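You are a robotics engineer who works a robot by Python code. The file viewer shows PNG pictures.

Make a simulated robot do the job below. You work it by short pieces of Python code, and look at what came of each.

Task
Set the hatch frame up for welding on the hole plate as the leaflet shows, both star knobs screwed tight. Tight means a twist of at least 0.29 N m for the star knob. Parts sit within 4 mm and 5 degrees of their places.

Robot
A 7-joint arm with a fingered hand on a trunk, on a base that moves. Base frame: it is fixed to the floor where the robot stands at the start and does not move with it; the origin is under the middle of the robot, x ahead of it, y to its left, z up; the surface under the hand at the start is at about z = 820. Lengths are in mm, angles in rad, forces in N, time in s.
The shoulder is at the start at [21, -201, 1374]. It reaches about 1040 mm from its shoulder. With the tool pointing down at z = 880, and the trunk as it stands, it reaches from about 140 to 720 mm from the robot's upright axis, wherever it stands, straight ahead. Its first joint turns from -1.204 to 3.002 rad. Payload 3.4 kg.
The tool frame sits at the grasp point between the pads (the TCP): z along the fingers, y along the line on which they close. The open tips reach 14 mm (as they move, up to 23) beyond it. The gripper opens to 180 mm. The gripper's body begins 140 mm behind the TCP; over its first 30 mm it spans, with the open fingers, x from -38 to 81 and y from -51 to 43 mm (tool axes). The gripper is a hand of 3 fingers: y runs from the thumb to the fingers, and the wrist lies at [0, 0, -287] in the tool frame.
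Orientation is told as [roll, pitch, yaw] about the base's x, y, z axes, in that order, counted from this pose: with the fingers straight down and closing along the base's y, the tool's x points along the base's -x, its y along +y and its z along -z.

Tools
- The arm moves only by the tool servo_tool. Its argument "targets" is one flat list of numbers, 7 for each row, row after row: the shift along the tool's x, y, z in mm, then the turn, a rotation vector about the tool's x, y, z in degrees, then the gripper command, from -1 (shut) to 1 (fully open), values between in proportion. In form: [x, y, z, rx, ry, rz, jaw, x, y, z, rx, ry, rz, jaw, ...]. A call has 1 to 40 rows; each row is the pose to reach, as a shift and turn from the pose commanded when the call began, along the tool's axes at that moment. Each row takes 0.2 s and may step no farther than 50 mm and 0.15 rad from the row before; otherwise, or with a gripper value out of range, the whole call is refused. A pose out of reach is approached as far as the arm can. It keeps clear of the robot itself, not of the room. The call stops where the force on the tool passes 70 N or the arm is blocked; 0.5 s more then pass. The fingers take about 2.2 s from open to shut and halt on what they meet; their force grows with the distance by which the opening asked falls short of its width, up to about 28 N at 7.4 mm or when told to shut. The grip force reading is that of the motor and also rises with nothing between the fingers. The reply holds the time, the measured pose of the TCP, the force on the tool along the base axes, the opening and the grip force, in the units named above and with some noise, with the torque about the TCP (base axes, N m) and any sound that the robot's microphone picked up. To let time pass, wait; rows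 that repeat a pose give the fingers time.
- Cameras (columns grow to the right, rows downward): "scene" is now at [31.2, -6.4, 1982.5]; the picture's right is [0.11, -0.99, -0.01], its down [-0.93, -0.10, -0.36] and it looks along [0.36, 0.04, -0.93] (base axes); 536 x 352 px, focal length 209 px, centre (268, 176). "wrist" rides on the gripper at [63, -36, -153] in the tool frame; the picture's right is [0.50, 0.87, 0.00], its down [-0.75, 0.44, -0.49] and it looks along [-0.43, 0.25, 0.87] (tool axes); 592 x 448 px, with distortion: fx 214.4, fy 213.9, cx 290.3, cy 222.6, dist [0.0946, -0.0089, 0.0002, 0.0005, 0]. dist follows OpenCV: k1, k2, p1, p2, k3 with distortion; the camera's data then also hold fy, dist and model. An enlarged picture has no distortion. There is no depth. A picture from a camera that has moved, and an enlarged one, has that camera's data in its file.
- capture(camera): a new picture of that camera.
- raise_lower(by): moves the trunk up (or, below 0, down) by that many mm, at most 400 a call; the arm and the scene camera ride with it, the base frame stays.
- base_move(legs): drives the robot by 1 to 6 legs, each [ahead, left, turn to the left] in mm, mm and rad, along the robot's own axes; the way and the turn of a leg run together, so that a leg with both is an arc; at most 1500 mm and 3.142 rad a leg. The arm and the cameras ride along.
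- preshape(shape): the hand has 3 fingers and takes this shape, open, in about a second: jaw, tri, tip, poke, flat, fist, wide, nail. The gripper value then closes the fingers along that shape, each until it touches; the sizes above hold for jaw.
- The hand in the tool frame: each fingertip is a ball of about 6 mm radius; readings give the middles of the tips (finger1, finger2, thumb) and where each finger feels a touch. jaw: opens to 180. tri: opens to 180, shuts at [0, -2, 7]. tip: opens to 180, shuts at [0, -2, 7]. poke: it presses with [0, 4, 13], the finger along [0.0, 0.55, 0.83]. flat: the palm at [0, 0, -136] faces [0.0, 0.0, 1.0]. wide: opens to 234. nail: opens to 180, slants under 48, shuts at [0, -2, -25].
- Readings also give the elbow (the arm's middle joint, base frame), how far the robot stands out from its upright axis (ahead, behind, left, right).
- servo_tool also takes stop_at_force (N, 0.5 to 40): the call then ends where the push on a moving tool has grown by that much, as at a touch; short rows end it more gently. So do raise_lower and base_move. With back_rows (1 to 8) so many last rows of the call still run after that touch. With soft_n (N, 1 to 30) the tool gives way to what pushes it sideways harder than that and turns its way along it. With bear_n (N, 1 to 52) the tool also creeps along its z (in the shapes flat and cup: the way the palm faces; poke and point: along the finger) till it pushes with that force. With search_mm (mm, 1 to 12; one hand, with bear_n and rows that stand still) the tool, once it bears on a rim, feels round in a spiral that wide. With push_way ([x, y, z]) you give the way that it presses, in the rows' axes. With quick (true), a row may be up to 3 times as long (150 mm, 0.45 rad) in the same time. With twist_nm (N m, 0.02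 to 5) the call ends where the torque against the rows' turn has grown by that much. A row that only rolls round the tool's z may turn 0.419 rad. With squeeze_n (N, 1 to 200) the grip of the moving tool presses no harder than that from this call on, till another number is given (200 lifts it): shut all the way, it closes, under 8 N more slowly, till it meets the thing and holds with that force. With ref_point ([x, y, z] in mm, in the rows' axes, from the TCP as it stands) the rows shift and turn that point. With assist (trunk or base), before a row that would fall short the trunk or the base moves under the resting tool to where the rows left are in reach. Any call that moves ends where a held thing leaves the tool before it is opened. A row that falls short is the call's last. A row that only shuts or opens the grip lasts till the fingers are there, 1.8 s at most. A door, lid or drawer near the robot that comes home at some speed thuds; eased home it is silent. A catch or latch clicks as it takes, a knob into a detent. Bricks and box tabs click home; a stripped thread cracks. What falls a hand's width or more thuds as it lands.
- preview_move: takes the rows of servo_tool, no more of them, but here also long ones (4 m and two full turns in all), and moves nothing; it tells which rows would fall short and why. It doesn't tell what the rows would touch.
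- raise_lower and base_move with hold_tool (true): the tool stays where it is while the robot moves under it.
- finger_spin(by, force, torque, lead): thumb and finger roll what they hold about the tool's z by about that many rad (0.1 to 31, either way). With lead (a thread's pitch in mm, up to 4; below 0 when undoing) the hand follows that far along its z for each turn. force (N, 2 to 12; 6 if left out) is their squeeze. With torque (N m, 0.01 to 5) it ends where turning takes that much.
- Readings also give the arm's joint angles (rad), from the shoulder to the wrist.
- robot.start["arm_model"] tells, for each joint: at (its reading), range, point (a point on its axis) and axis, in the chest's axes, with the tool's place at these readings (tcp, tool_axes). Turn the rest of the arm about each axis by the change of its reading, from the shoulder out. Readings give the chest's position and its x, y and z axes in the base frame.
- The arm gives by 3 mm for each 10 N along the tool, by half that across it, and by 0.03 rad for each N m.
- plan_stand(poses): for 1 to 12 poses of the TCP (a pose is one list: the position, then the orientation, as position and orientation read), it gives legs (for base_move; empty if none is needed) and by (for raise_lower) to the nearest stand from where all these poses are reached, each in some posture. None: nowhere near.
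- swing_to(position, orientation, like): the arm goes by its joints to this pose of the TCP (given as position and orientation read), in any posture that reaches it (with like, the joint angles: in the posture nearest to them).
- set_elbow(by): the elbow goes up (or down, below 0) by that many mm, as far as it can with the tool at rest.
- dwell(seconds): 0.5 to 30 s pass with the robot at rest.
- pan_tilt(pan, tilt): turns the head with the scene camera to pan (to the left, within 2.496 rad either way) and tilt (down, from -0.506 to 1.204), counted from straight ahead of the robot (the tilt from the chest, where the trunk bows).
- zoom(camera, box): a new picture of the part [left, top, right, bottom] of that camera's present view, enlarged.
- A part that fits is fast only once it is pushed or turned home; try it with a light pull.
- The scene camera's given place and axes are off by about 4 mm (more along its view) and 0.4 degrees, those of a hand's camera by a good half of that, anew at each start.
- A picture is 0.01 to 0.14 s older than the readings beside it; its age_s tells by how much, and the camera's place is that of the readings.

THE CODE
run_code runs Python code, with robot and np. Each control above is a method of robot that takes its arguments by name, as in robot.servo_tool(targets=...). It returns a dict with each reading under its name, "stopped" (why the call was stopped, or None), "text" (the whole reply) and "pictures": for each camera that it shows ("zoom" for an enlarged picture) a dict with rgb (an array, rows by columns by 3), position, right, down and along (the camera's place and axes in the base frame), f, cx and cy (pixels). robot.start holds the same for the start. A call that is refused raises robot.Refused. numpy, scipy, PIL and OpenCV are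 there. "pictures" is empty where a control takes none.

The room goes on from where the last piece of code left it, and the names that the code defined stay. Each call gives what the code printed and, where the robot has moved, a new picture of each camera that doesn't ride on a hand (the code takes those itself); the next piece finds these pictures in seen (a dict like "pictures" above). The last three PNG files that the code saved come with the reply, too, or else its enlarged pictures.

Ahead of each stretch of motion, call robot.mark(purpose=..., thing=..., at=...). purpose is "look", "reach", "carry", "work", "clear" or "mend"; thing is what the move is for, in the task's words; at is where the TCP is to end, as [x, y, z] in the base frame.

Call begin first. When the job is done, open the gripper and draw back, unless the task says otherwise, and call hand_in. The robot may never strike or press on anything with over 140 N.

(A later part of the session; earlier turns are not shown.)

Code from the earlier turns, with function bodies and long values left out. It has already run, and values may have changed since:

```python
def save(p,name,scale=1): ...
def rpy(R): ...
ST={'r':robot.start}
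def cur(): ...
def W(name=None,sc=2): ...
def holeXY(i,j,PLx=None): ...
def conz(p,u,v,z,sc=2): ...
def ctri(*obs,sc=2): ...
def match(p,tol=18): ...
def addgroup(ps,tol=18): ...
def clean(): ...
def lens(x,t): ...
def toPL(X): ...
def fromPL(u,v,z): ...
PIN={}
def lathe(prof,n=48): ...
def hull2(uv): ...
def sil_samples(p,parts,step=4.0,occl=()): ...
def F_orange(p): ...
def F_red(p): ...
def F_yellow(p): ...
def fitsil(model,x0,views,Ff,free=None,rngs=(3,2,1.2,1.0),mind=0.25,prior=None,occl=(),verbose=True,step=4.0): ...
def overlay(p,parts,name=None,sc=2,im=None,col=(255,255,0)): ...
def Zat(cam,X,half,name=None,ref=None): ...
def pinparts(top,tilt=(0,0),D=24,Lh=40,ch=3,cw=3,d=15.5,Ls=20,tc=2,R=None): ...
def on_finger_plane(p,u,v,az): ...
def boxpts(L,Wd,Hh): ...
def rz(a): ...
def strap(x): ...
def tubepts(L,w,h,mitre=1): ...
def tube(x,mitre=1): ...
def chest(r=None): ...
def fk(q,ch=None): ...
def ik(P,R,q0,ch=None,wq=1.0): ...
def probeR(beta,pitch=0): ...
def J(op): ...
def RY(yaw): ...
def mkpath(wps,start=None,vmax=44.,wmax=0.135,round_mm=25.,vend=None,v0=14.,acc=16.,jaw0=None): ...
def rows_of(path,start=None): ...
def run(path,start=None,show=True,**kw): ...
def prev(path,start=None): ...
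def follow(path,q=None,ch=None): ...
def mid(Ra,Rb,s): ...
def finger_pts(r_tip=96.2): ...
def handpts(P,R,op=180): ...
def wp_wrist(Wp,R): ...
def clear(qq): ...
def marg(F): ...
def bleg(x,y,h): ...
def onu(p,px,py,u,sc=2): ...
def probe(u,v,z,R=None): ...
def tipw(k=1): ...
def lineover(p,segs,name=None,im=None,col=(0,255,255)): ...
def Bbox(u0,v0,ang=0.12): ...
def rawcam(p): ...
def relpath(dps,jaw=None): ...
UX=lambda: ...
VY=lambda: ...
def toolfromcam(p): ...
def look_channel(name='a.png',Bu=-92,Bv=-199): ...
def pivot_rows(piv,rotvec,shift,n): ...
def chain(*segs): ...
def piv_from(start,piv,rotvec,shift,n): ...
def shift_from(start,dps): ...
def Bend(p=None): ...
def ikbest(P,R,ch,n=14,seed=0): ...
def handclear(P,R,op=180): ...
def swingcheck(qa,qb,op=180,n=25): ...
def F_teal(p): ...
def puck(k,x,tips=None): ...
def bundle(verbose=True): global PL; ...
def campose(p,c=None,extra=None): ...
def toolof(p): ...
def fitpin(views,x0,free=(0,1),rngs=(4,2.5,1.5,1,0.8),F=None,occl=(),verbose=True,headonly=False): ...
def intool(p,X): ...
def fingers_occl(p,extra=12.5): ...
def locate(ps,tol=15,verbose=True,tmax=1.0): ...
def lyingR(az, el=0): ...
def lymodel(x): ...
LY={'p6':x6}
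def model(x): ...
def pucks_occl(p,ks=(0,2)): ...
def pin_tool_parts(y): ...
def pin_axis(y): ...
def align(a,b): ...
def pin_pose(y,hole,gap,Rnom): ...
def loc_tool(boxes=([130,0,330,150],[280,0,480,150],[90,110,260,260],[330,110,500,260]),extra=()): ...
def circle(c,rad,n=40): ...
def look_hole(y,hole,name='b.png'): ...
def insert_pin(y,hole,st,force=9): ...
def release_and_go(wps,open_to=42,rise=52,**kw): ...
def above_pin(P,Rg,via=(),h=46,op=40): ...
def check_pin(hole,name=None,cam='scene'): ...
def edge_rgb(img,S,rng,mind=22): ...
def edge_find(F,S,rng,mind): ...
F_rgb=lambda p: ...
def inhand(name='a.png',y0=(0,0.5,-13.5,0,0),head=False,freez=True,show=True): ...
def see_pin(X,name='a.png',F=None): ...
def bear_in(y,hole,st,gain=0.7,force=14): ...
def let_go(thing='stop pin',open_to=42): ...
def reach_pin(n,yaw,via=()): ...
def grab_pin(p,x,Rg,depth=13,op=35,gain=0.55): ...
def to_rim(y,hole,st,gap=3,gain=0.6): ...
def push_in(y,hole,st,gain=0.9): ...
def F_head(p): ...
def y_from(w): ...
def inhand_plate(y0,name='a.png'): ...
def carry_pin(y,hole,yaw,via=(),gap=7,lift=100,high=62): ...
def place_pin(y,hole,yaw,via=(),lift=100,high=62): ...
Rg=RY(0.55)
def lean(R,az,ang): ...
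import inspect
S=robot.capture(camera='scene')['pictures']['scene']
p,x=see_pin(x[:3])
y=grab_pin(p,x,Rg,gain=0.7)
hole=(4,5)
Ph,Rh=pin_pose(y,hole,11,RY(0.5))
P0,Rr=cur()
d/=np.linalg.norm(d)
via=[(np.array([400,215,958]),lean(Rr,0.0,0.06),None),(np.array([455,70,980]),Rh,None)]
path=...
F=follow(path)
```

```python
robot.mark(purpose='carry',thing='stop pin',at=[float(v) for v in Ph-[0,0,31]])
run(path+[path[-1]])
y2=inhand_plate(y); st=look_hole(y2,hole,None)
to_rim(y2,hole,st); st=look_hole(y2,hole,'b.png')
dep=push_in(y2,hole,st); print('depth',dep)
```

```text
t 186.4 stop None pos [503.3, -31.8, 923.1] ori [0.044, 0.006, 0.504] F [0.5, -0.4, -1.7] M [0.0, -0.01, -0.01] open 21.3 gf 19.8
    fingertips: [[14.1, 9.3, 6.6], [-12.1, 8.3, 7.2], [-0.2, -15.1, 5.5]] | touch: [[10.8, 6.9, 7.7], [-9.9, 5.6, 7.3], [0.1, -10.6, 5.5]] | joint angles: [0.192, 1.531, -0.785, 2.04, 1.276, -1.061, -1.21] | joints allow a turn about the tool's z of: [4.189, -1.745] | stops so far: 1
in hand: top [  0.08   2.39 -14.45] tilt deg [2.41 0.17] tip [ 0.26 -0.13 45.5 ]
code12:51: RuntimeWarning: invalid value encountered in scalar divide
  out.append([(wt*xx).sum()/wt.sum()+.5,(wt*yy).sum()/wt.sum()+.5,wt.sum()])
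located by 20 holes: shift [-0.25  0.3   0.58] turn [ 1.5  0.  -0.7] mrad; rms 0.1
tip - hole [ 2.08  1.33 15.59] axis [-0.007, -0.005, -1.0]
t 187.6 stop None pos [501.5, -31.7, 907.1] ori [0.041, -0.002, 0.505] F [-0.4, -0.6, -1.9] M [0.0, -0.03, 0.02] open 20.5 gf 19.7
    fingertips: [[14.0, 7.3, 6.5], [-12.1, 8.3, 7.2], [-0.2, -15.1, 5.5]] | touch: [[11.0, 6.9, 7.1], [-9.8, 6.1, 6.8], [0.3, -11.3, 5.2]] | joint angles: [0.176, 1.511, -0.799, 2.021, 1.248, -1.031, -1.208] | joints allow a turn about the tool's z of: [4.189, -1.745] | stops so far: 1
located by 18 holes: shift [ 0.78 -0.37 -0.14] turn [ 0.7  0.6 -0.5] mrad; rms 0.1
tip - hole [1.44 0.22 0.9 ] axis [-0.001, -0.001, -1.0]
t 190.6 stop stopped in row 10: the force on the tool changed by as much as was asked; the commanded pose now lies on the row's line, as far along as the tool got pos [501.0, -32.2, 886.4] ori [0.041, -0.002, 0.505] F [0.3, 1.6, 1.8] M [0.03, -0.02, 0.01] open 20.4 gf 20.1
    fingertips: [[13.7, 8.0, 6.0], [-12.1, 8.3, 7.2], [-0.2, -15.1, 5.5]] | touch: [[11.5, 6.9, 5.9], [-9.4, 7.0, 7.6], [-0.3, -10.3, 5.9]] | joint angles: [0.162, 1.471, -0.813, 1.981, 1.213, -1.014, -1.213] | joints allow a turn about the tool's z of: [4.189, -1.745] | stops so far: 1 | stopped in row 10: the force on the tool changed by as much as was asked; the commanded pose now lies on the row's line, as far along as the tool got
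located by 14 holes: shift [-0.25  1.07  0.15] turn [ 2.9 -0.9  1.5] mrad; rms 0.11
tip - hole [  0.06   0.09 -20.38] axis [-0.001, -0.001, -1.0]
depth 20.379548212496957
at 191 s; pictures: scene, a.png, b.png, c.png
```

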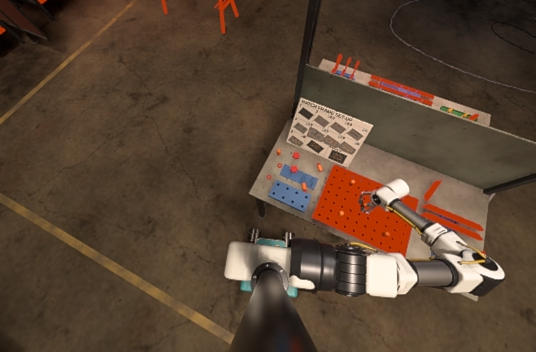

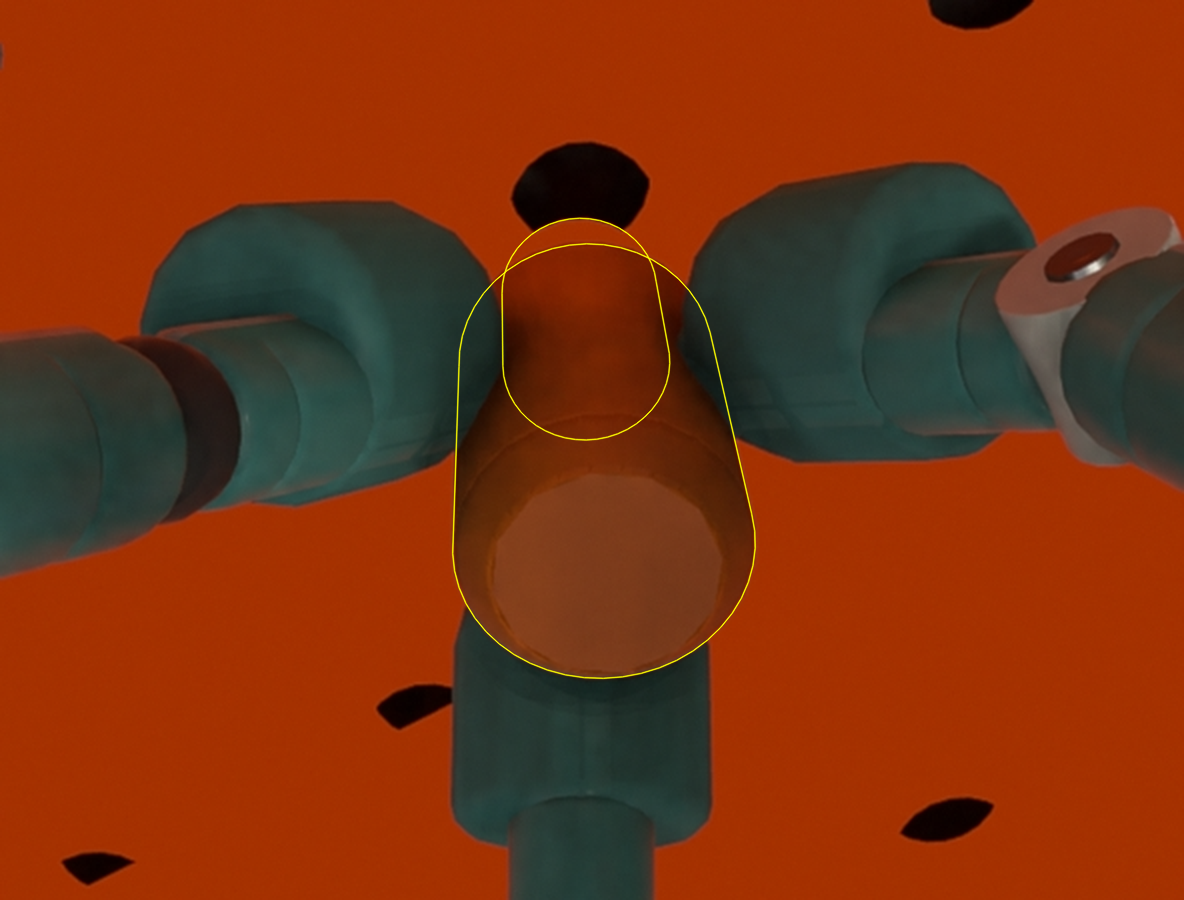

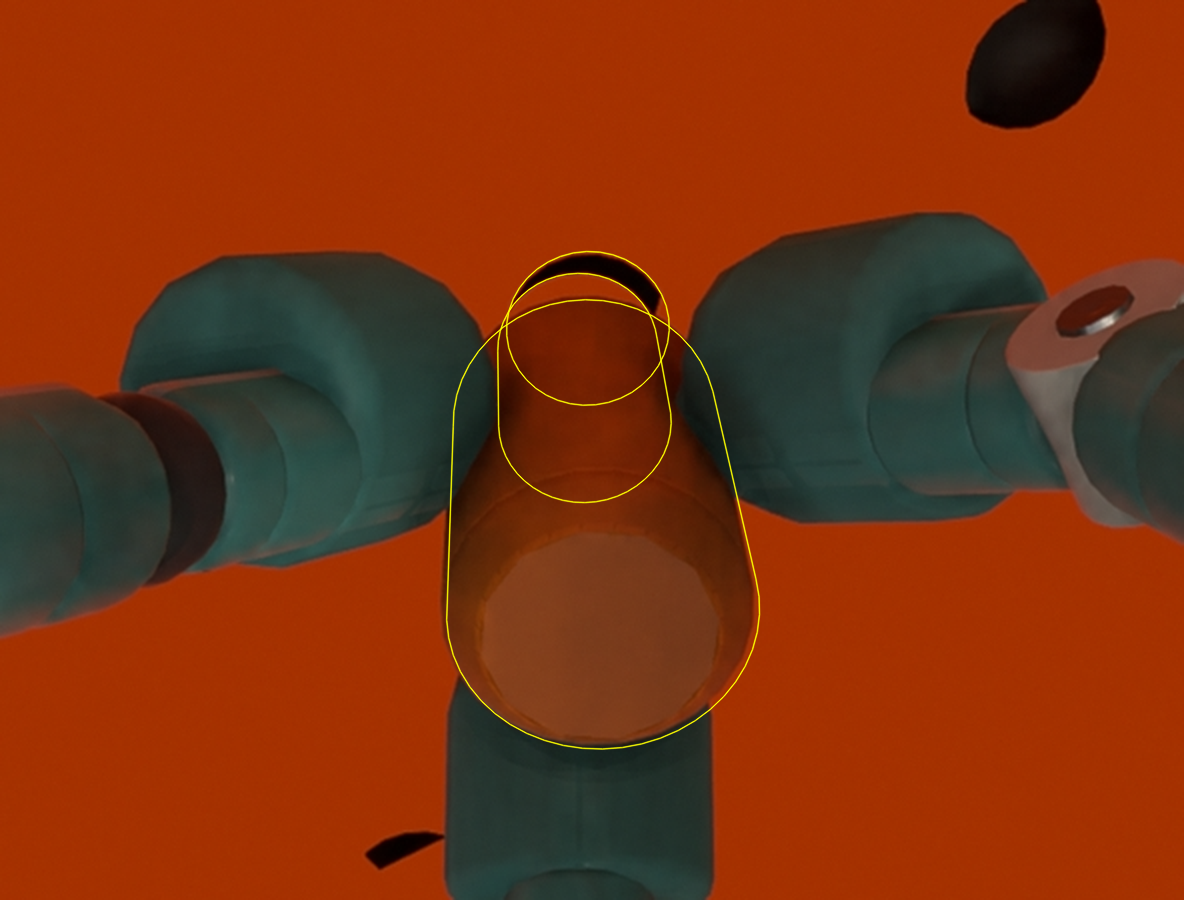

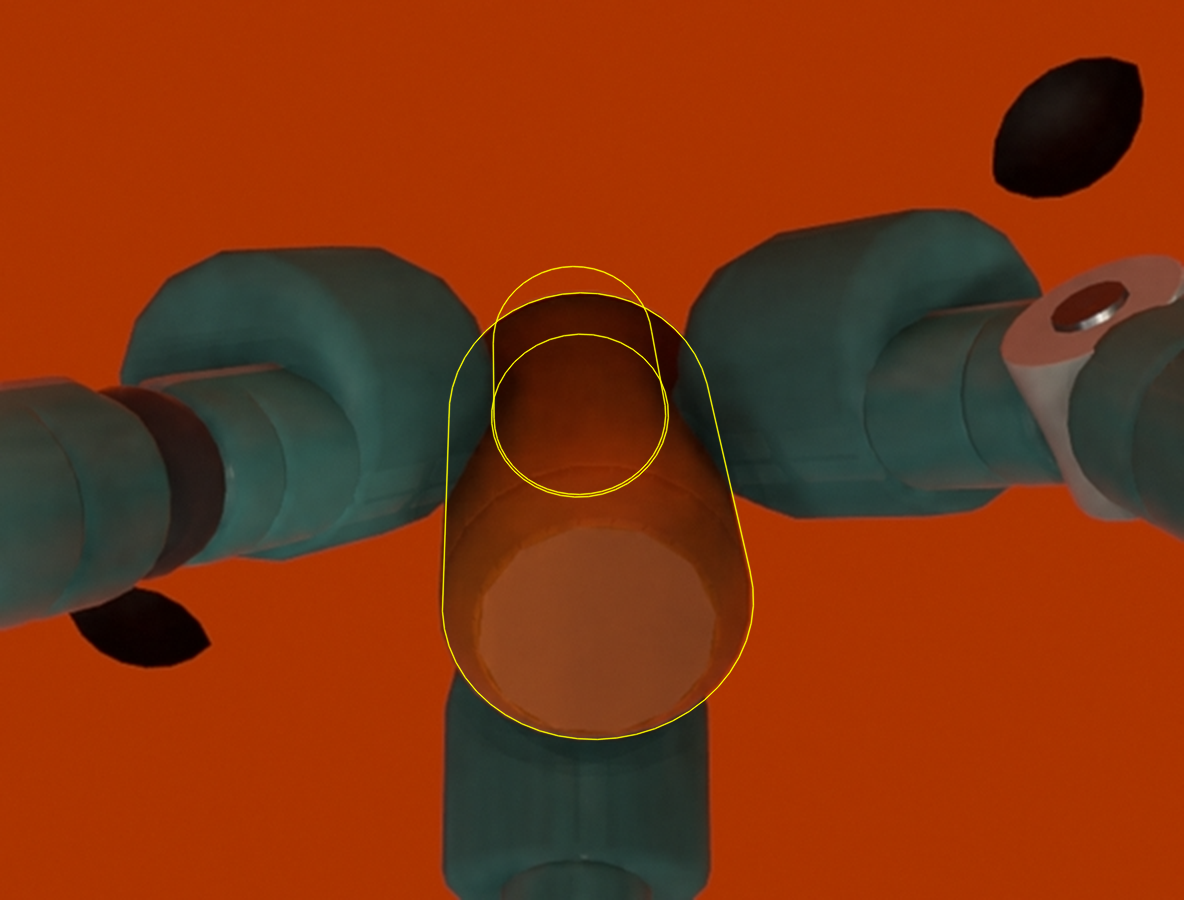

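```python
LV={'p6':[],'p8':[]}
def shoot_lying(tag=None,cams=('wrist',)):
    out=[]
    for n,X in (('p6',[600,232,832]),('p8',[482,293,833])):
        for cam in cams:
            try:
                q=Zat(cam,X,[65,65,25]); LV[n].append(q); out.append(q)
            except Exception as e: print(n,cam,e)
    return out
o=shoot_lying(cams=('scene',))
save(o[0],'a.png',2); save(o[1],'b.png',2)
for yaw in (0.5,0.8):
    path=above_pin(PIN['p2'],RY(yaw),via=[(np.array([540,250,985]),RY(0.55),None)])
    F=follow(path); print(yaw,len(path),marg(F).round(2),F[:,7].max())
```

```text
0.5 19 [1.33 0.56 1.08 0.36 1.54 0.34 1.76] 0.002127706387920587
0.8 19 [1.33 0.57 1.07 0.36 1.54 0.34 1.76] 0.002127706387920587
at 191 s; pictures: a.png, b.png
```

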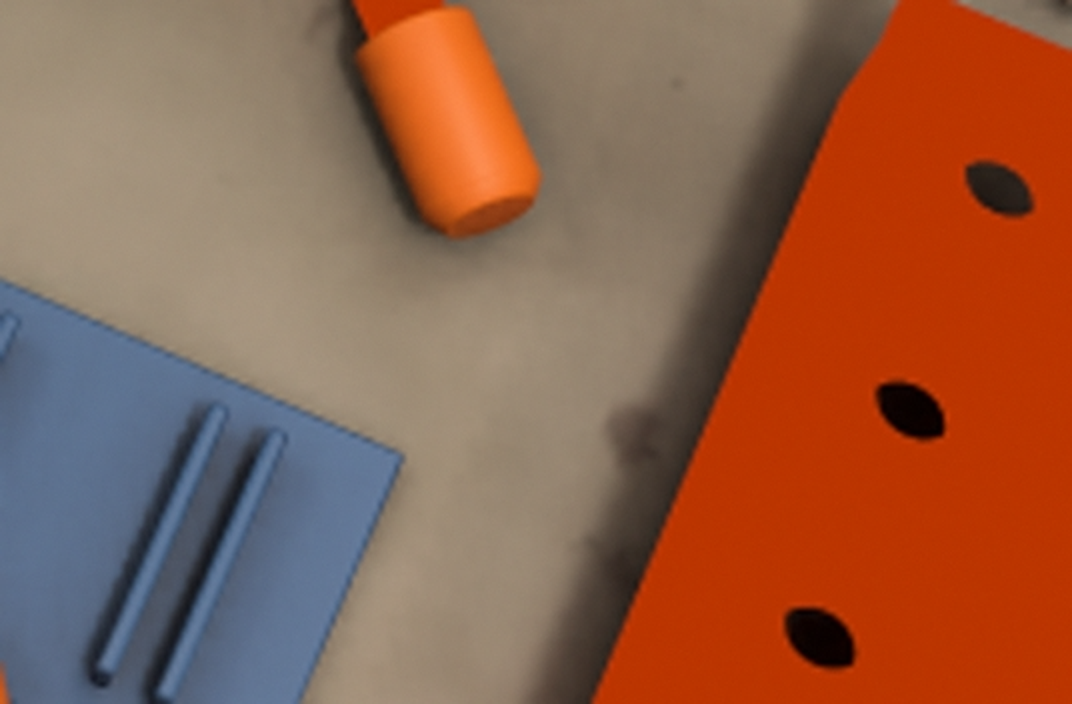

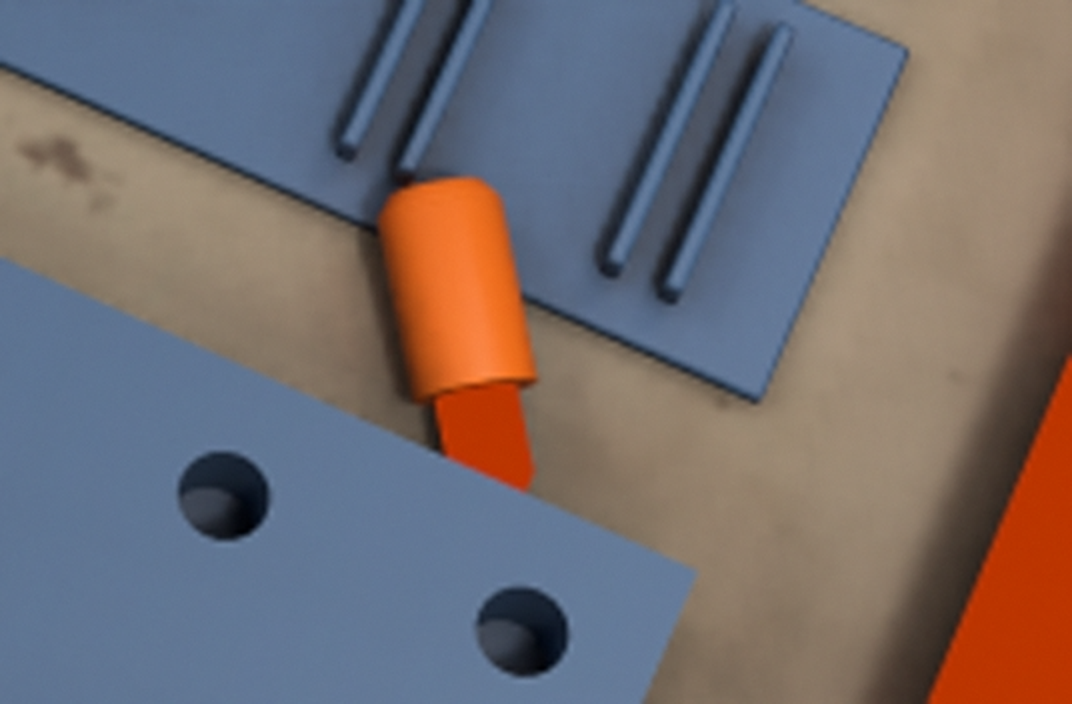

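```python
let_go()
Rg=reach_pin('p2',0.55,via=[(np.array([540,250,985]),RY(0.55),None)])
p,x=see_pin(PIN['p2']); w=W('w.png'); check_pin((4,5),'c.png')
```

```text
t 196.0 stop None pos [623.0, 536.1, 929.3] ori [0.002, -0.005, 0.551] F [-0.6, -0.1, -0.6] M [0.0, -0.01, -0.01] open 41.2 gf 0.0
    fingertips: [[23.2, 13.1, 6.8], [-23.4, 13.0, 7.6], [-0.1, -27.2, 7.1]] | joint angles: [0.97, 0.099, -1.129, 1.148, 0.874, -1.611, -0.916] | joints allow a turn about the tool's z of: [4.363, -2.094] | stops so far: 1
fit [624.904, 539.0, 878.244, 0.0, 0.0] n [143] med 0.02
tool [624.31 537.7  929.11] [0.002, -0.006, 0.553] pin top - TCP [  0.6    1.3  -50.87]
at 196 s; pictures: scene, a.png, w.png, c.png
```

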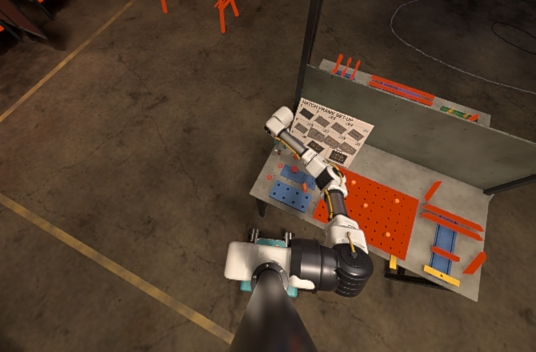

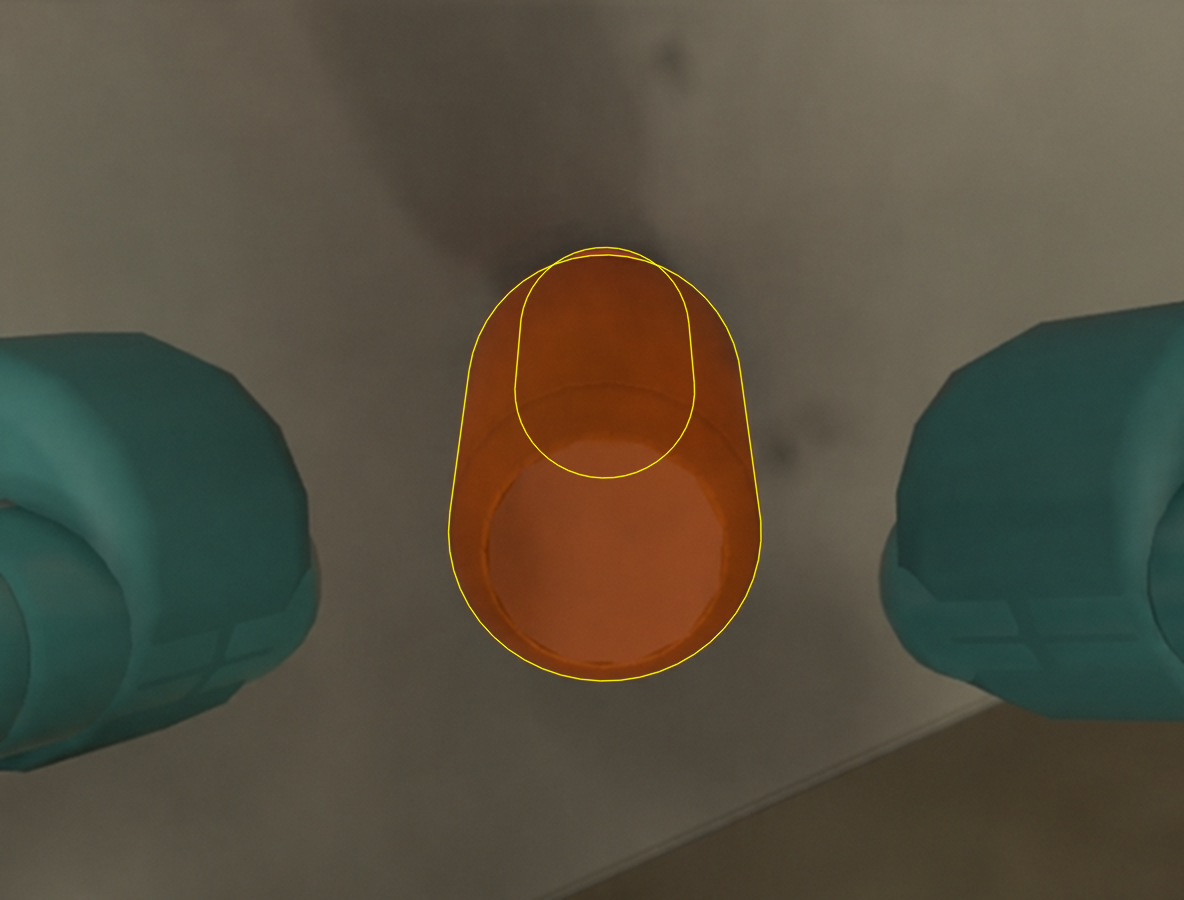

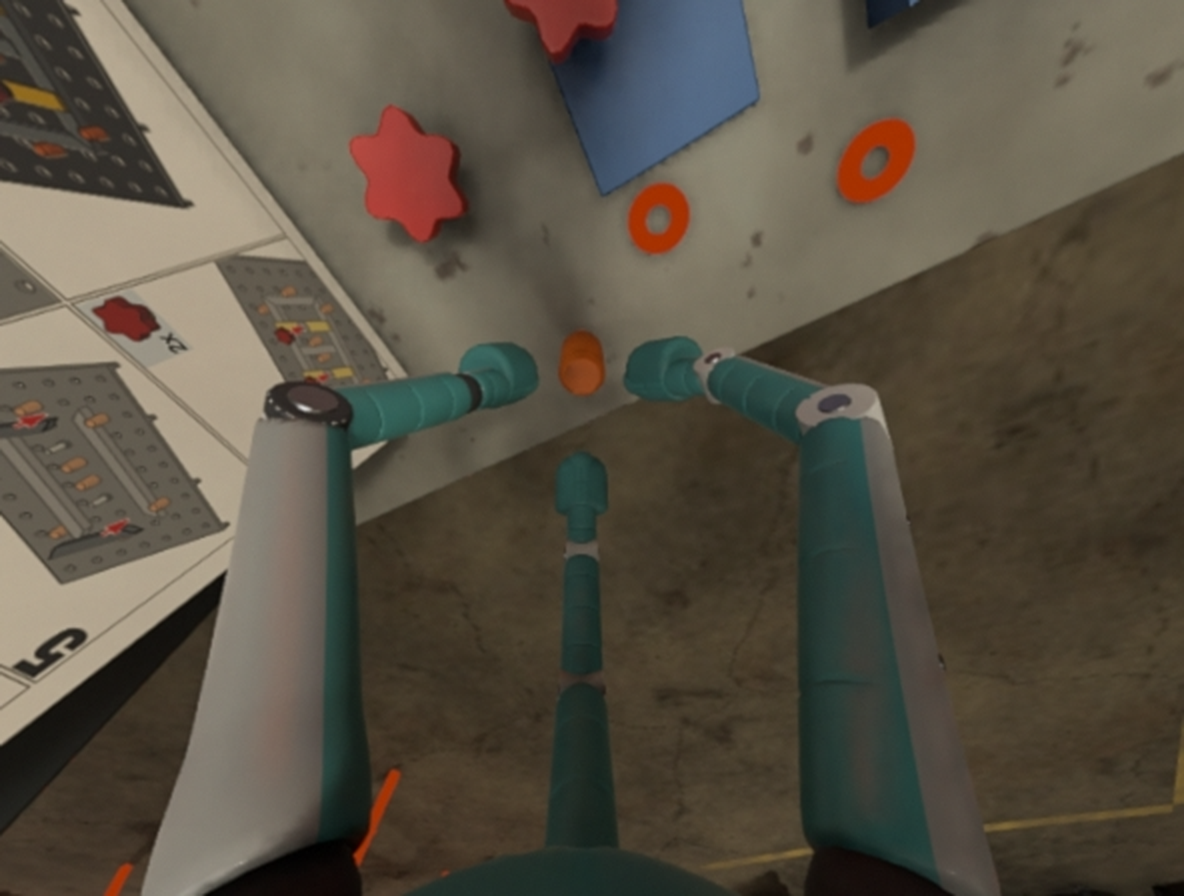

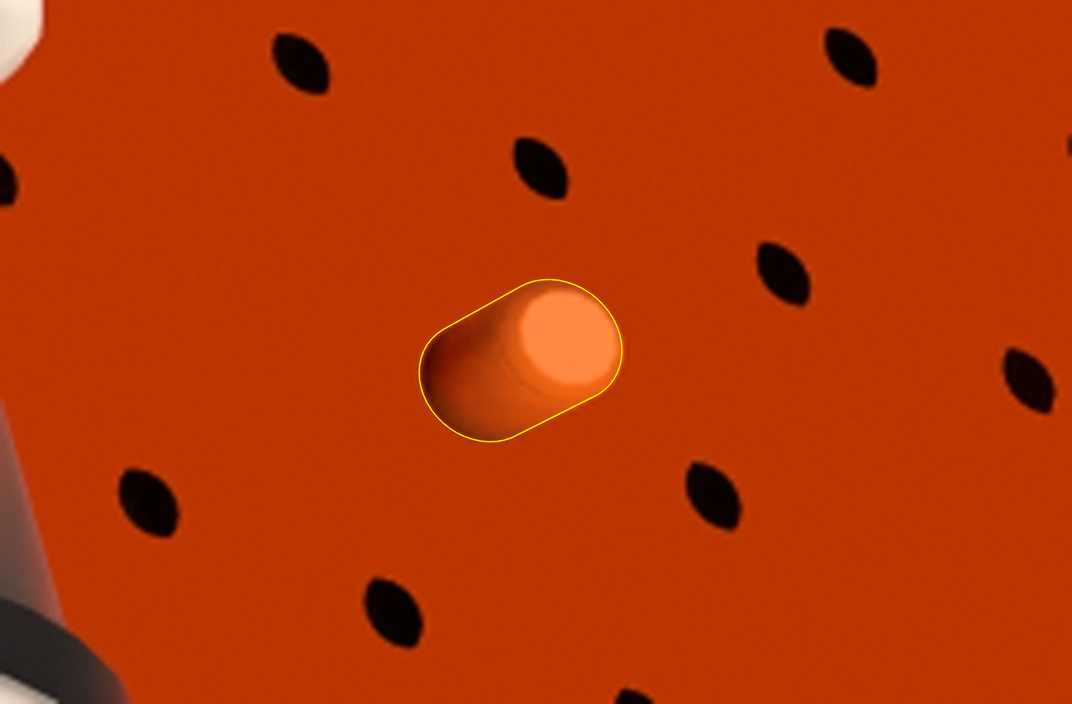

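```python
WK2={'w1':[],'w2':[],'k1':[],'k2':[]}
def shoot_wk(which=('w1','w2','k1')):
    for n,X,h in (('w1',[560,500,821],[30,30,8]),('w2',[462,531,821],[30,30,8]),('k1',[658,428,838],[42,42,24]),('k2',[564,406,840],[42,42,24])):
        if n in which:
            try: WK2[n].append(Zat('wrist',X,h))
            except Exception as e: print(n,e)
shoot_wk()
y=grab_pin(p,x,Rg,gain=0.6)
shoot_wk()
save(WK2['w1'][-1],'a.png',2); save(WK2['k1'][-1],'c.png',2)
```

```text
t 198.7 stop None pos [623.3, 537.5, 864.7] ori [-0.003, 0.002, 0.55] F [0.5, -0.1, -1.5] M [-0.05, -0.03, -0.01] open 18.4 gf 13.7
    mean force: [0.17, 0.0, 0.06] | fingertips: [[11.9, 9.5, 6.8], [-13.4, 9.1, 7.2], [-0.3, -14.0, 7.0]] | touch: [[9.5, 7.3, 6.9], [-10.2, 7.4, 7.1], [-0.2, -11.2, 6.7]] | joint angles: [0.934, 0.038, -1.173, 0.963, 0.848, -1.471, -0.979] | joints allow a turn about the tool's z of: [4.363, -2.094] | stops so far: 1
in hand: top [ -0.99   2.56 -14.97] tilt deg [2.35 0.26] tip [-0.73  0.1  44.98]
at 199 s; pictures: scene, b.png, a.png, c.png
```

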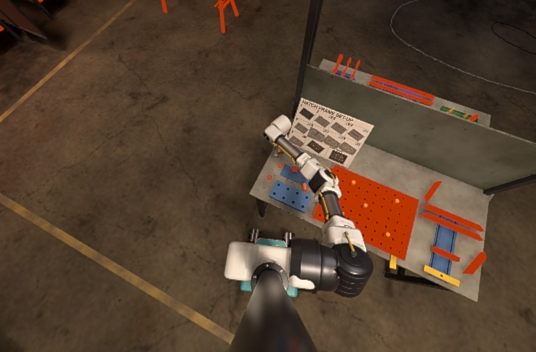

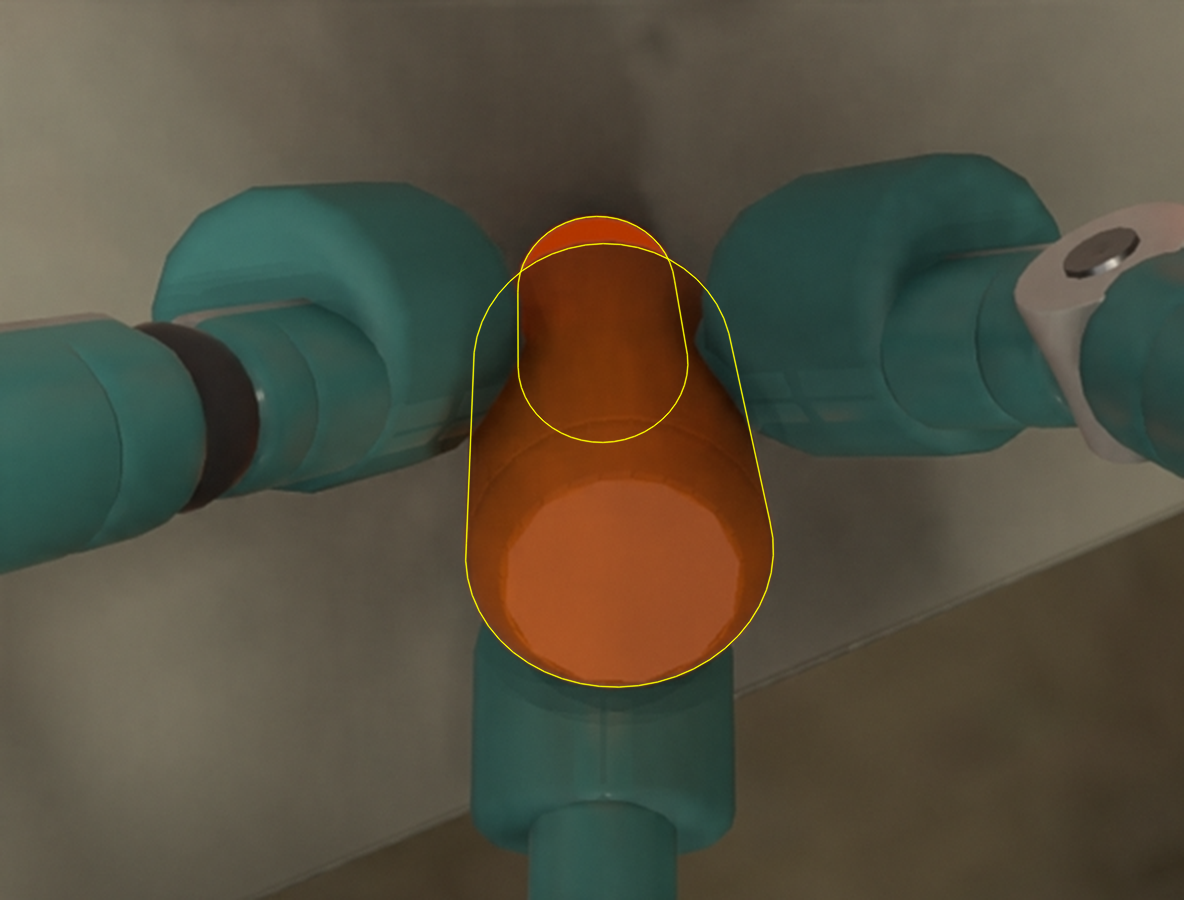

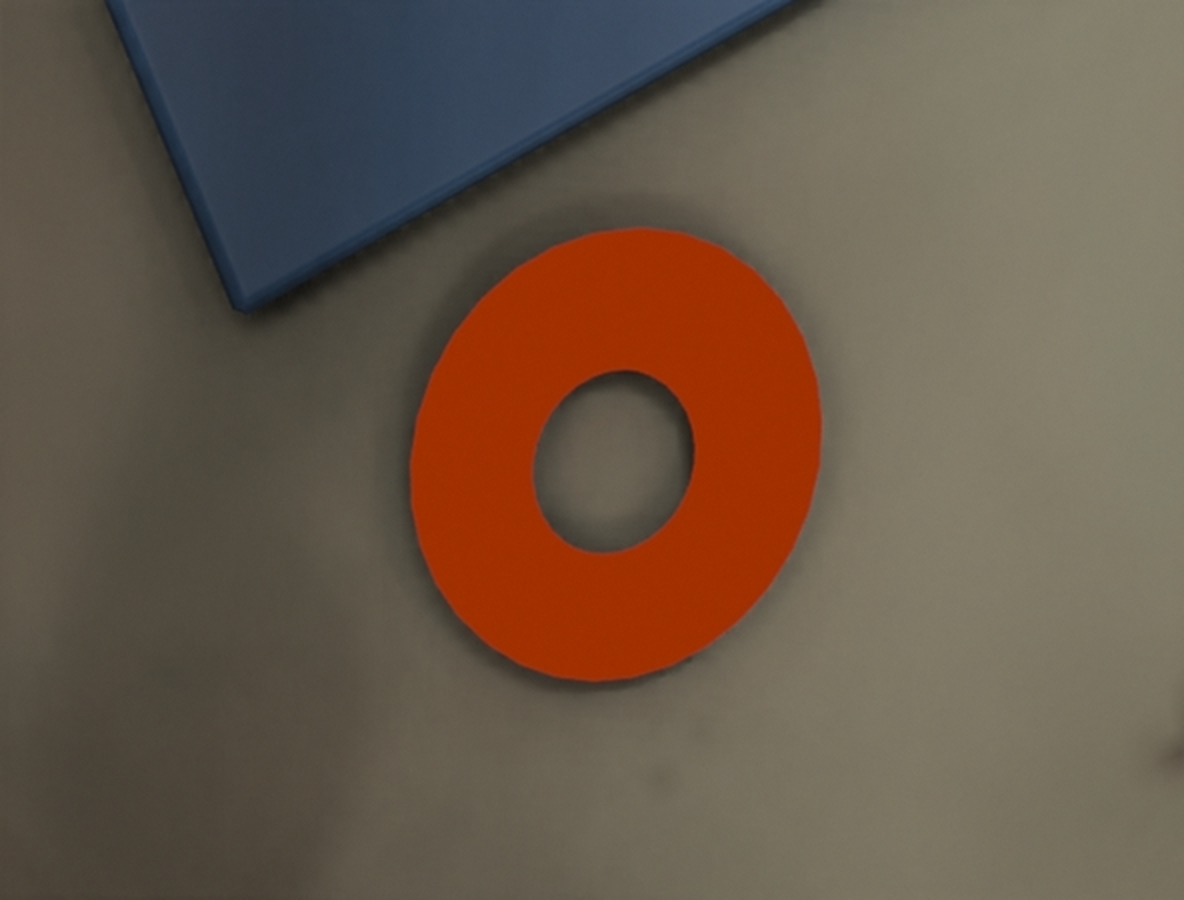

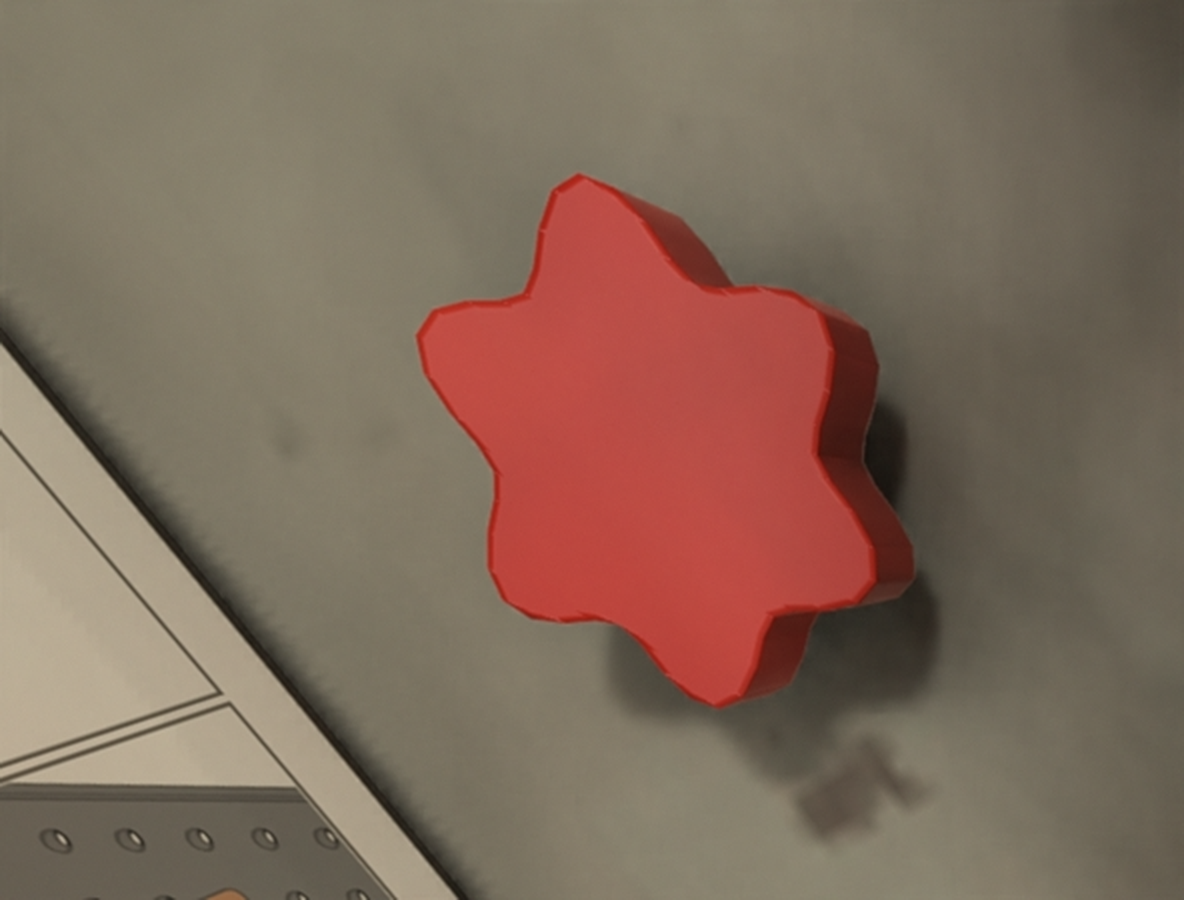

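```python
dep=place_pin(y,(4,6),0.5,via=[(np.array([585,330,985]),RY(0.53),None),(np.array([540,10,985]),RY(0.5),None)],lift=70); print('depth',dep)
```

```text
t 203.4 stop None pos [496.9, -81.1, 919.1] ori [0.045, 0.001, 0.5] F [0.7, -0.4, -1.5] M [-0.02, 0.0, -0.05] open 19.4 gf 19.9
    fingertips: [[13.2, 8.1, 7.2], [-12.8, 8.3, 7.6], [0.4, -14.8, 6.2]] | touch: [[9.5, 6.9, 7.5], [-10.3, 6.0, 7.2], [0.1, -10.9, 6.7]] | joint angles: [0.145, 1.621, -0.82, 1.979, 1.365, -0.929, -1.319] | joints allow a turn about the tool's z of: [4.189, -1.571] | stops so far: 1
in hand: top [ -0.64   2.25 -15.19] tilt deg [ 2.14 -0.05] tip [-0.69  0.01 44.77]
located by 16 holes: shift [0.59 1.59 0.51] turn [-0.4 -1.3  0.9] mrad; rms 0.09
tip - hole [-2.23  0.49 12.05] axis [-0.006, 0.004, -1.0]
t 204.3 stop None pos [498.0, -83.9, 909.9] ori [0.036, -0.006, 0.499] F [-0.5, -0.4, -1.8] M [-0.01, -0.01, -0.03] open 19.2 gf 20.4
    fingertips: [[13.2, 8.1, 7.2], [-14.0, 8.2, 6.9], [0.4, -14.8, 6.2]] | touch: [[9.5, 7.8, 7.0], [-11.0, 6.7, 7.1], [0.0, -11.3, 7.1]] | joint angles: [0.136, 1.606, -0.827, 1.969, 1.333, -0.915, -1.309] | joints allow a turn about the tool's z of: [4.189, -1.571] | stops so far: 1
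located by 16 holes: shift [ 0.4   1.98 -1.68] turn [ 1.3 -1.   0.2] mrad; rms 0.19
tip - hole [-0.3  -0.39  2.66] axis [0.006, 0.001, -1.0]
t 206.6 stop None pos [499.5, -82.5, 885.3] ori [0.034, -0.007, 0.501] F [-1.9, 0.7, 6.3] M [0.0, 0.03, 0.03] open 19.3 gf 20.2
    fingertips: [[13.2, 8.1, 7.2], [-14.0, 8.2, 6.9], [0.4, -14.8, 6.2]] | touch: [[10.1, 7.1, 7.1], [-10.4, 6.5, 7.1], [0.1, -10.7, 6.6]] | joint angles: [0.127, 1.546, -0.834, 1.922, 1.292, -0.911, -1.312] | joints allow a turn about the tool's z of: [4.189, -1.571] | stops so far: 1
located by 13 holes: shift [ 0.19  0.34 -0.5 ] turn [ 3.1 -0.3 -1.4] mrad; rms 0.1
tip - hole [  0.79   0.33 -20.93] axis [0.007, -0.001, -1.0]
depth 20.926603742326165
at 207 s; pictures: scene, a.png, b.png, c.png
```

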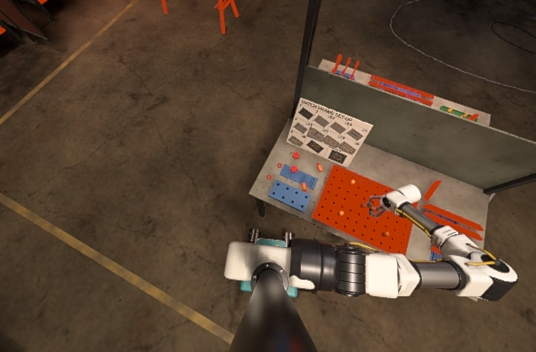

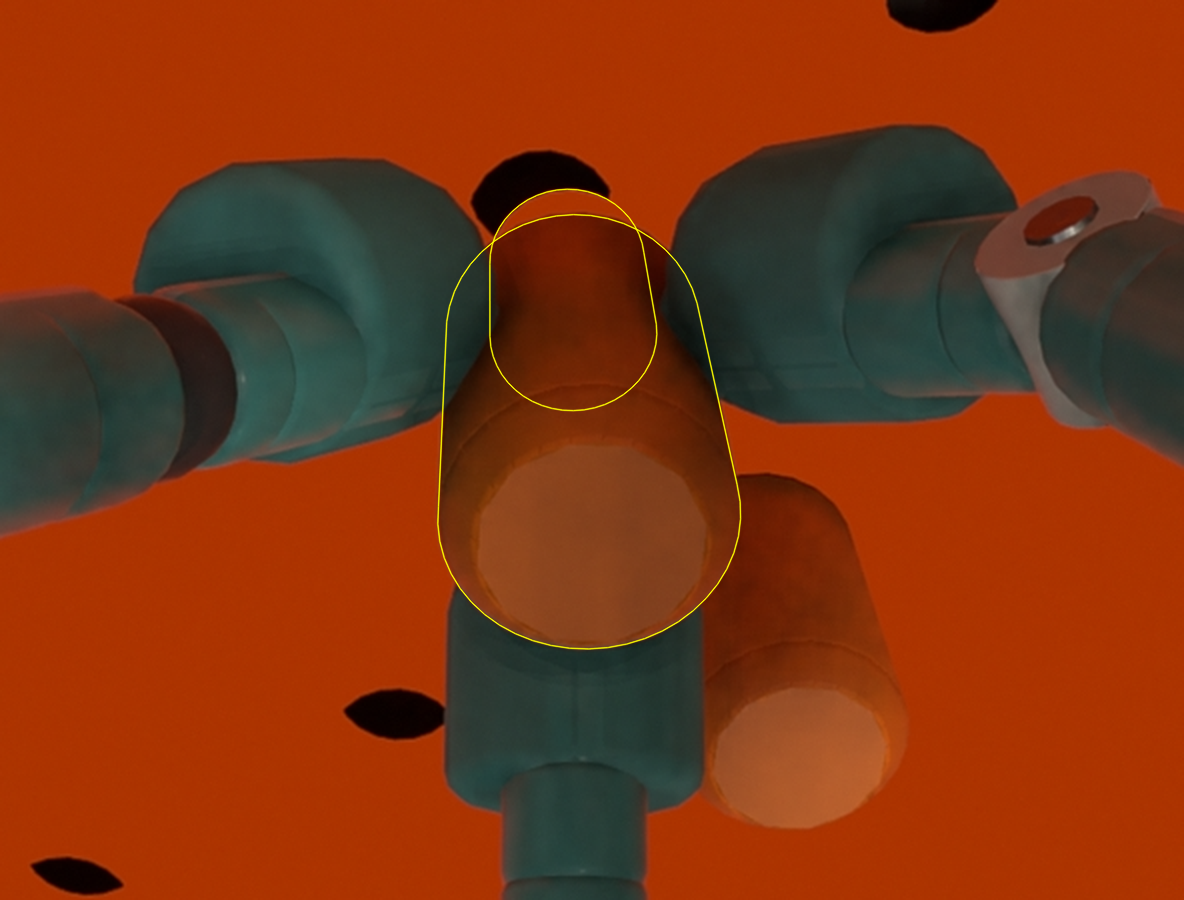

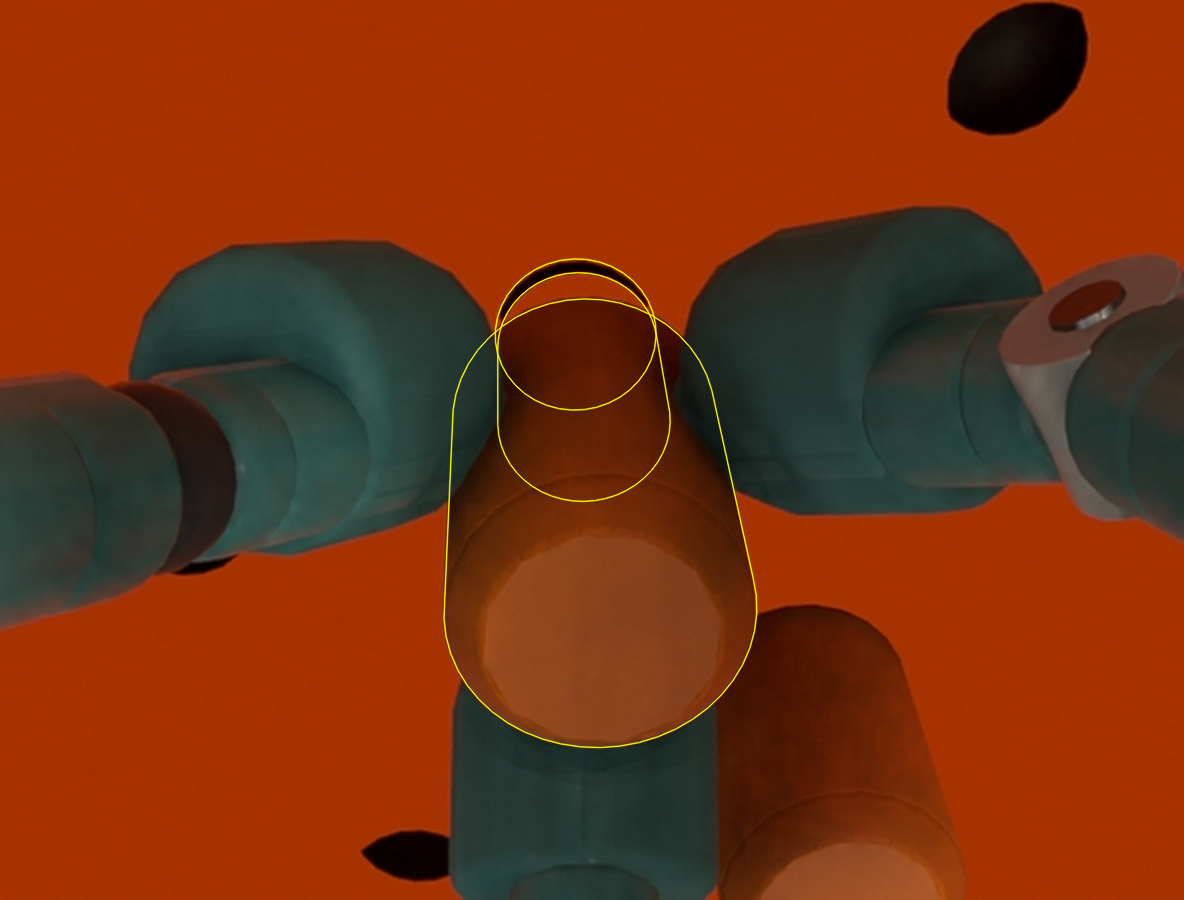

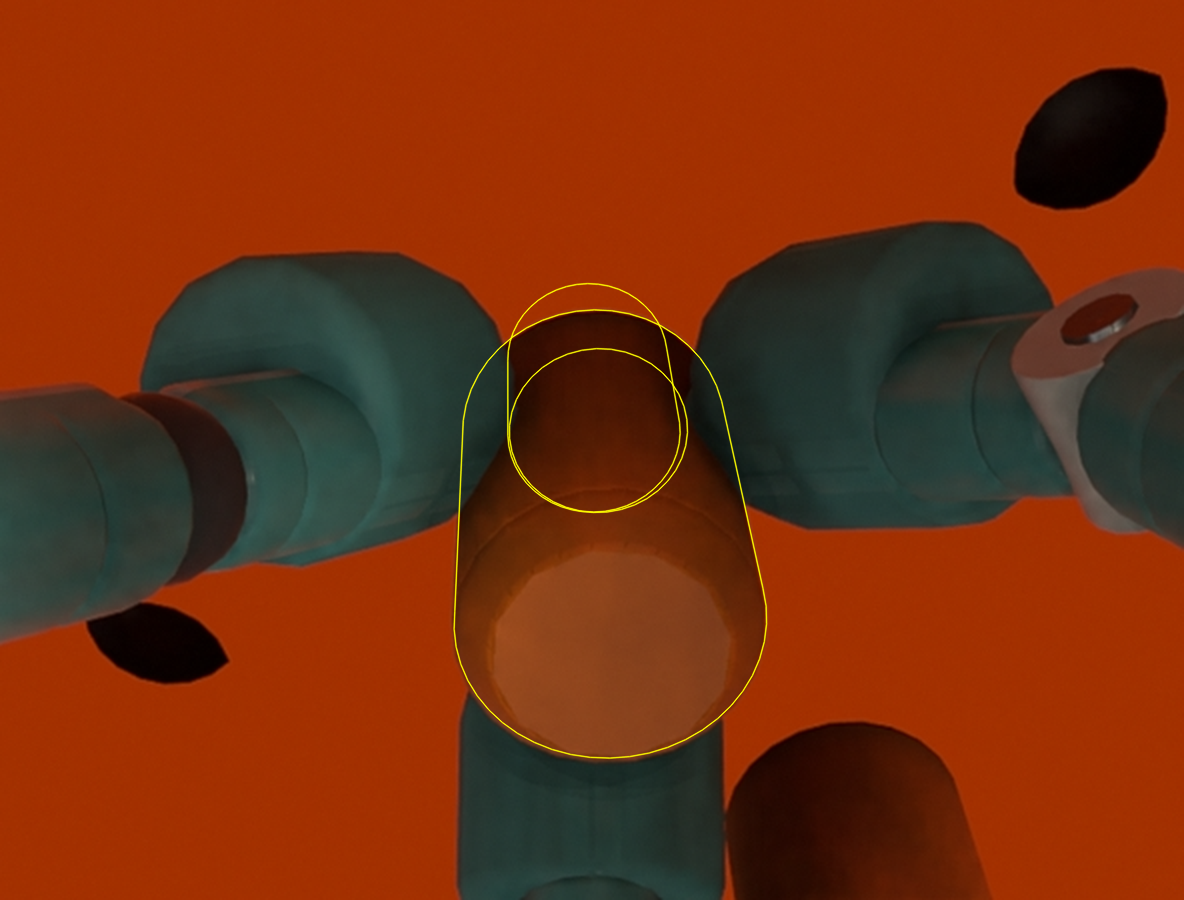

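```python
za=Zat('scene',[635,262,832],[65,65,25]); zb=Zat('scene',[482,293,833],[65,65,25])
zp=[Zat('scene',holeXY(*h),[90,90,10]) for h in ((2,2),(6,2),(2,5))]
locate(zp+[za,zb])
x6=fitsil(lymodel,LY['p6'],[za],F_orange,free=(0,1,3),rngs=(6,4,2.5,1.5))
overlay(za,lymodel(x6),'a.png')
print(conz(zb,440,180,833),conz(zb,475,390,833))
x8=np.array([503,309,834,0.45,0.04])
x8=fitsil(lambda x:lymodel(x)[:1],x8,[zb],F_head,free=(0,1,3),rngs=(8,6,4,2.5,1.5))
overlay(zb,lymodel(x8),'b.png')
zc=Zat('scene',[560,320,830],[260,260,25],'c.png')
```

```text
located by 31 holes: shift [ 1.04 -2.04  1.91] turn [-0.5 -2.1 -0. ] mrad; rms 0.11
fit [622.92, 248.958, 831.986, -2.423, 0.0] n [97] med 0.06
[507.18 321.63 833.  ] [470.11 300.45 833.  ]
fit [503.341, 321.442, 834.0, 0.564, 0.04] n [71] med 0.17
at 207 s; pictures: a.png, b.png, c.png
```

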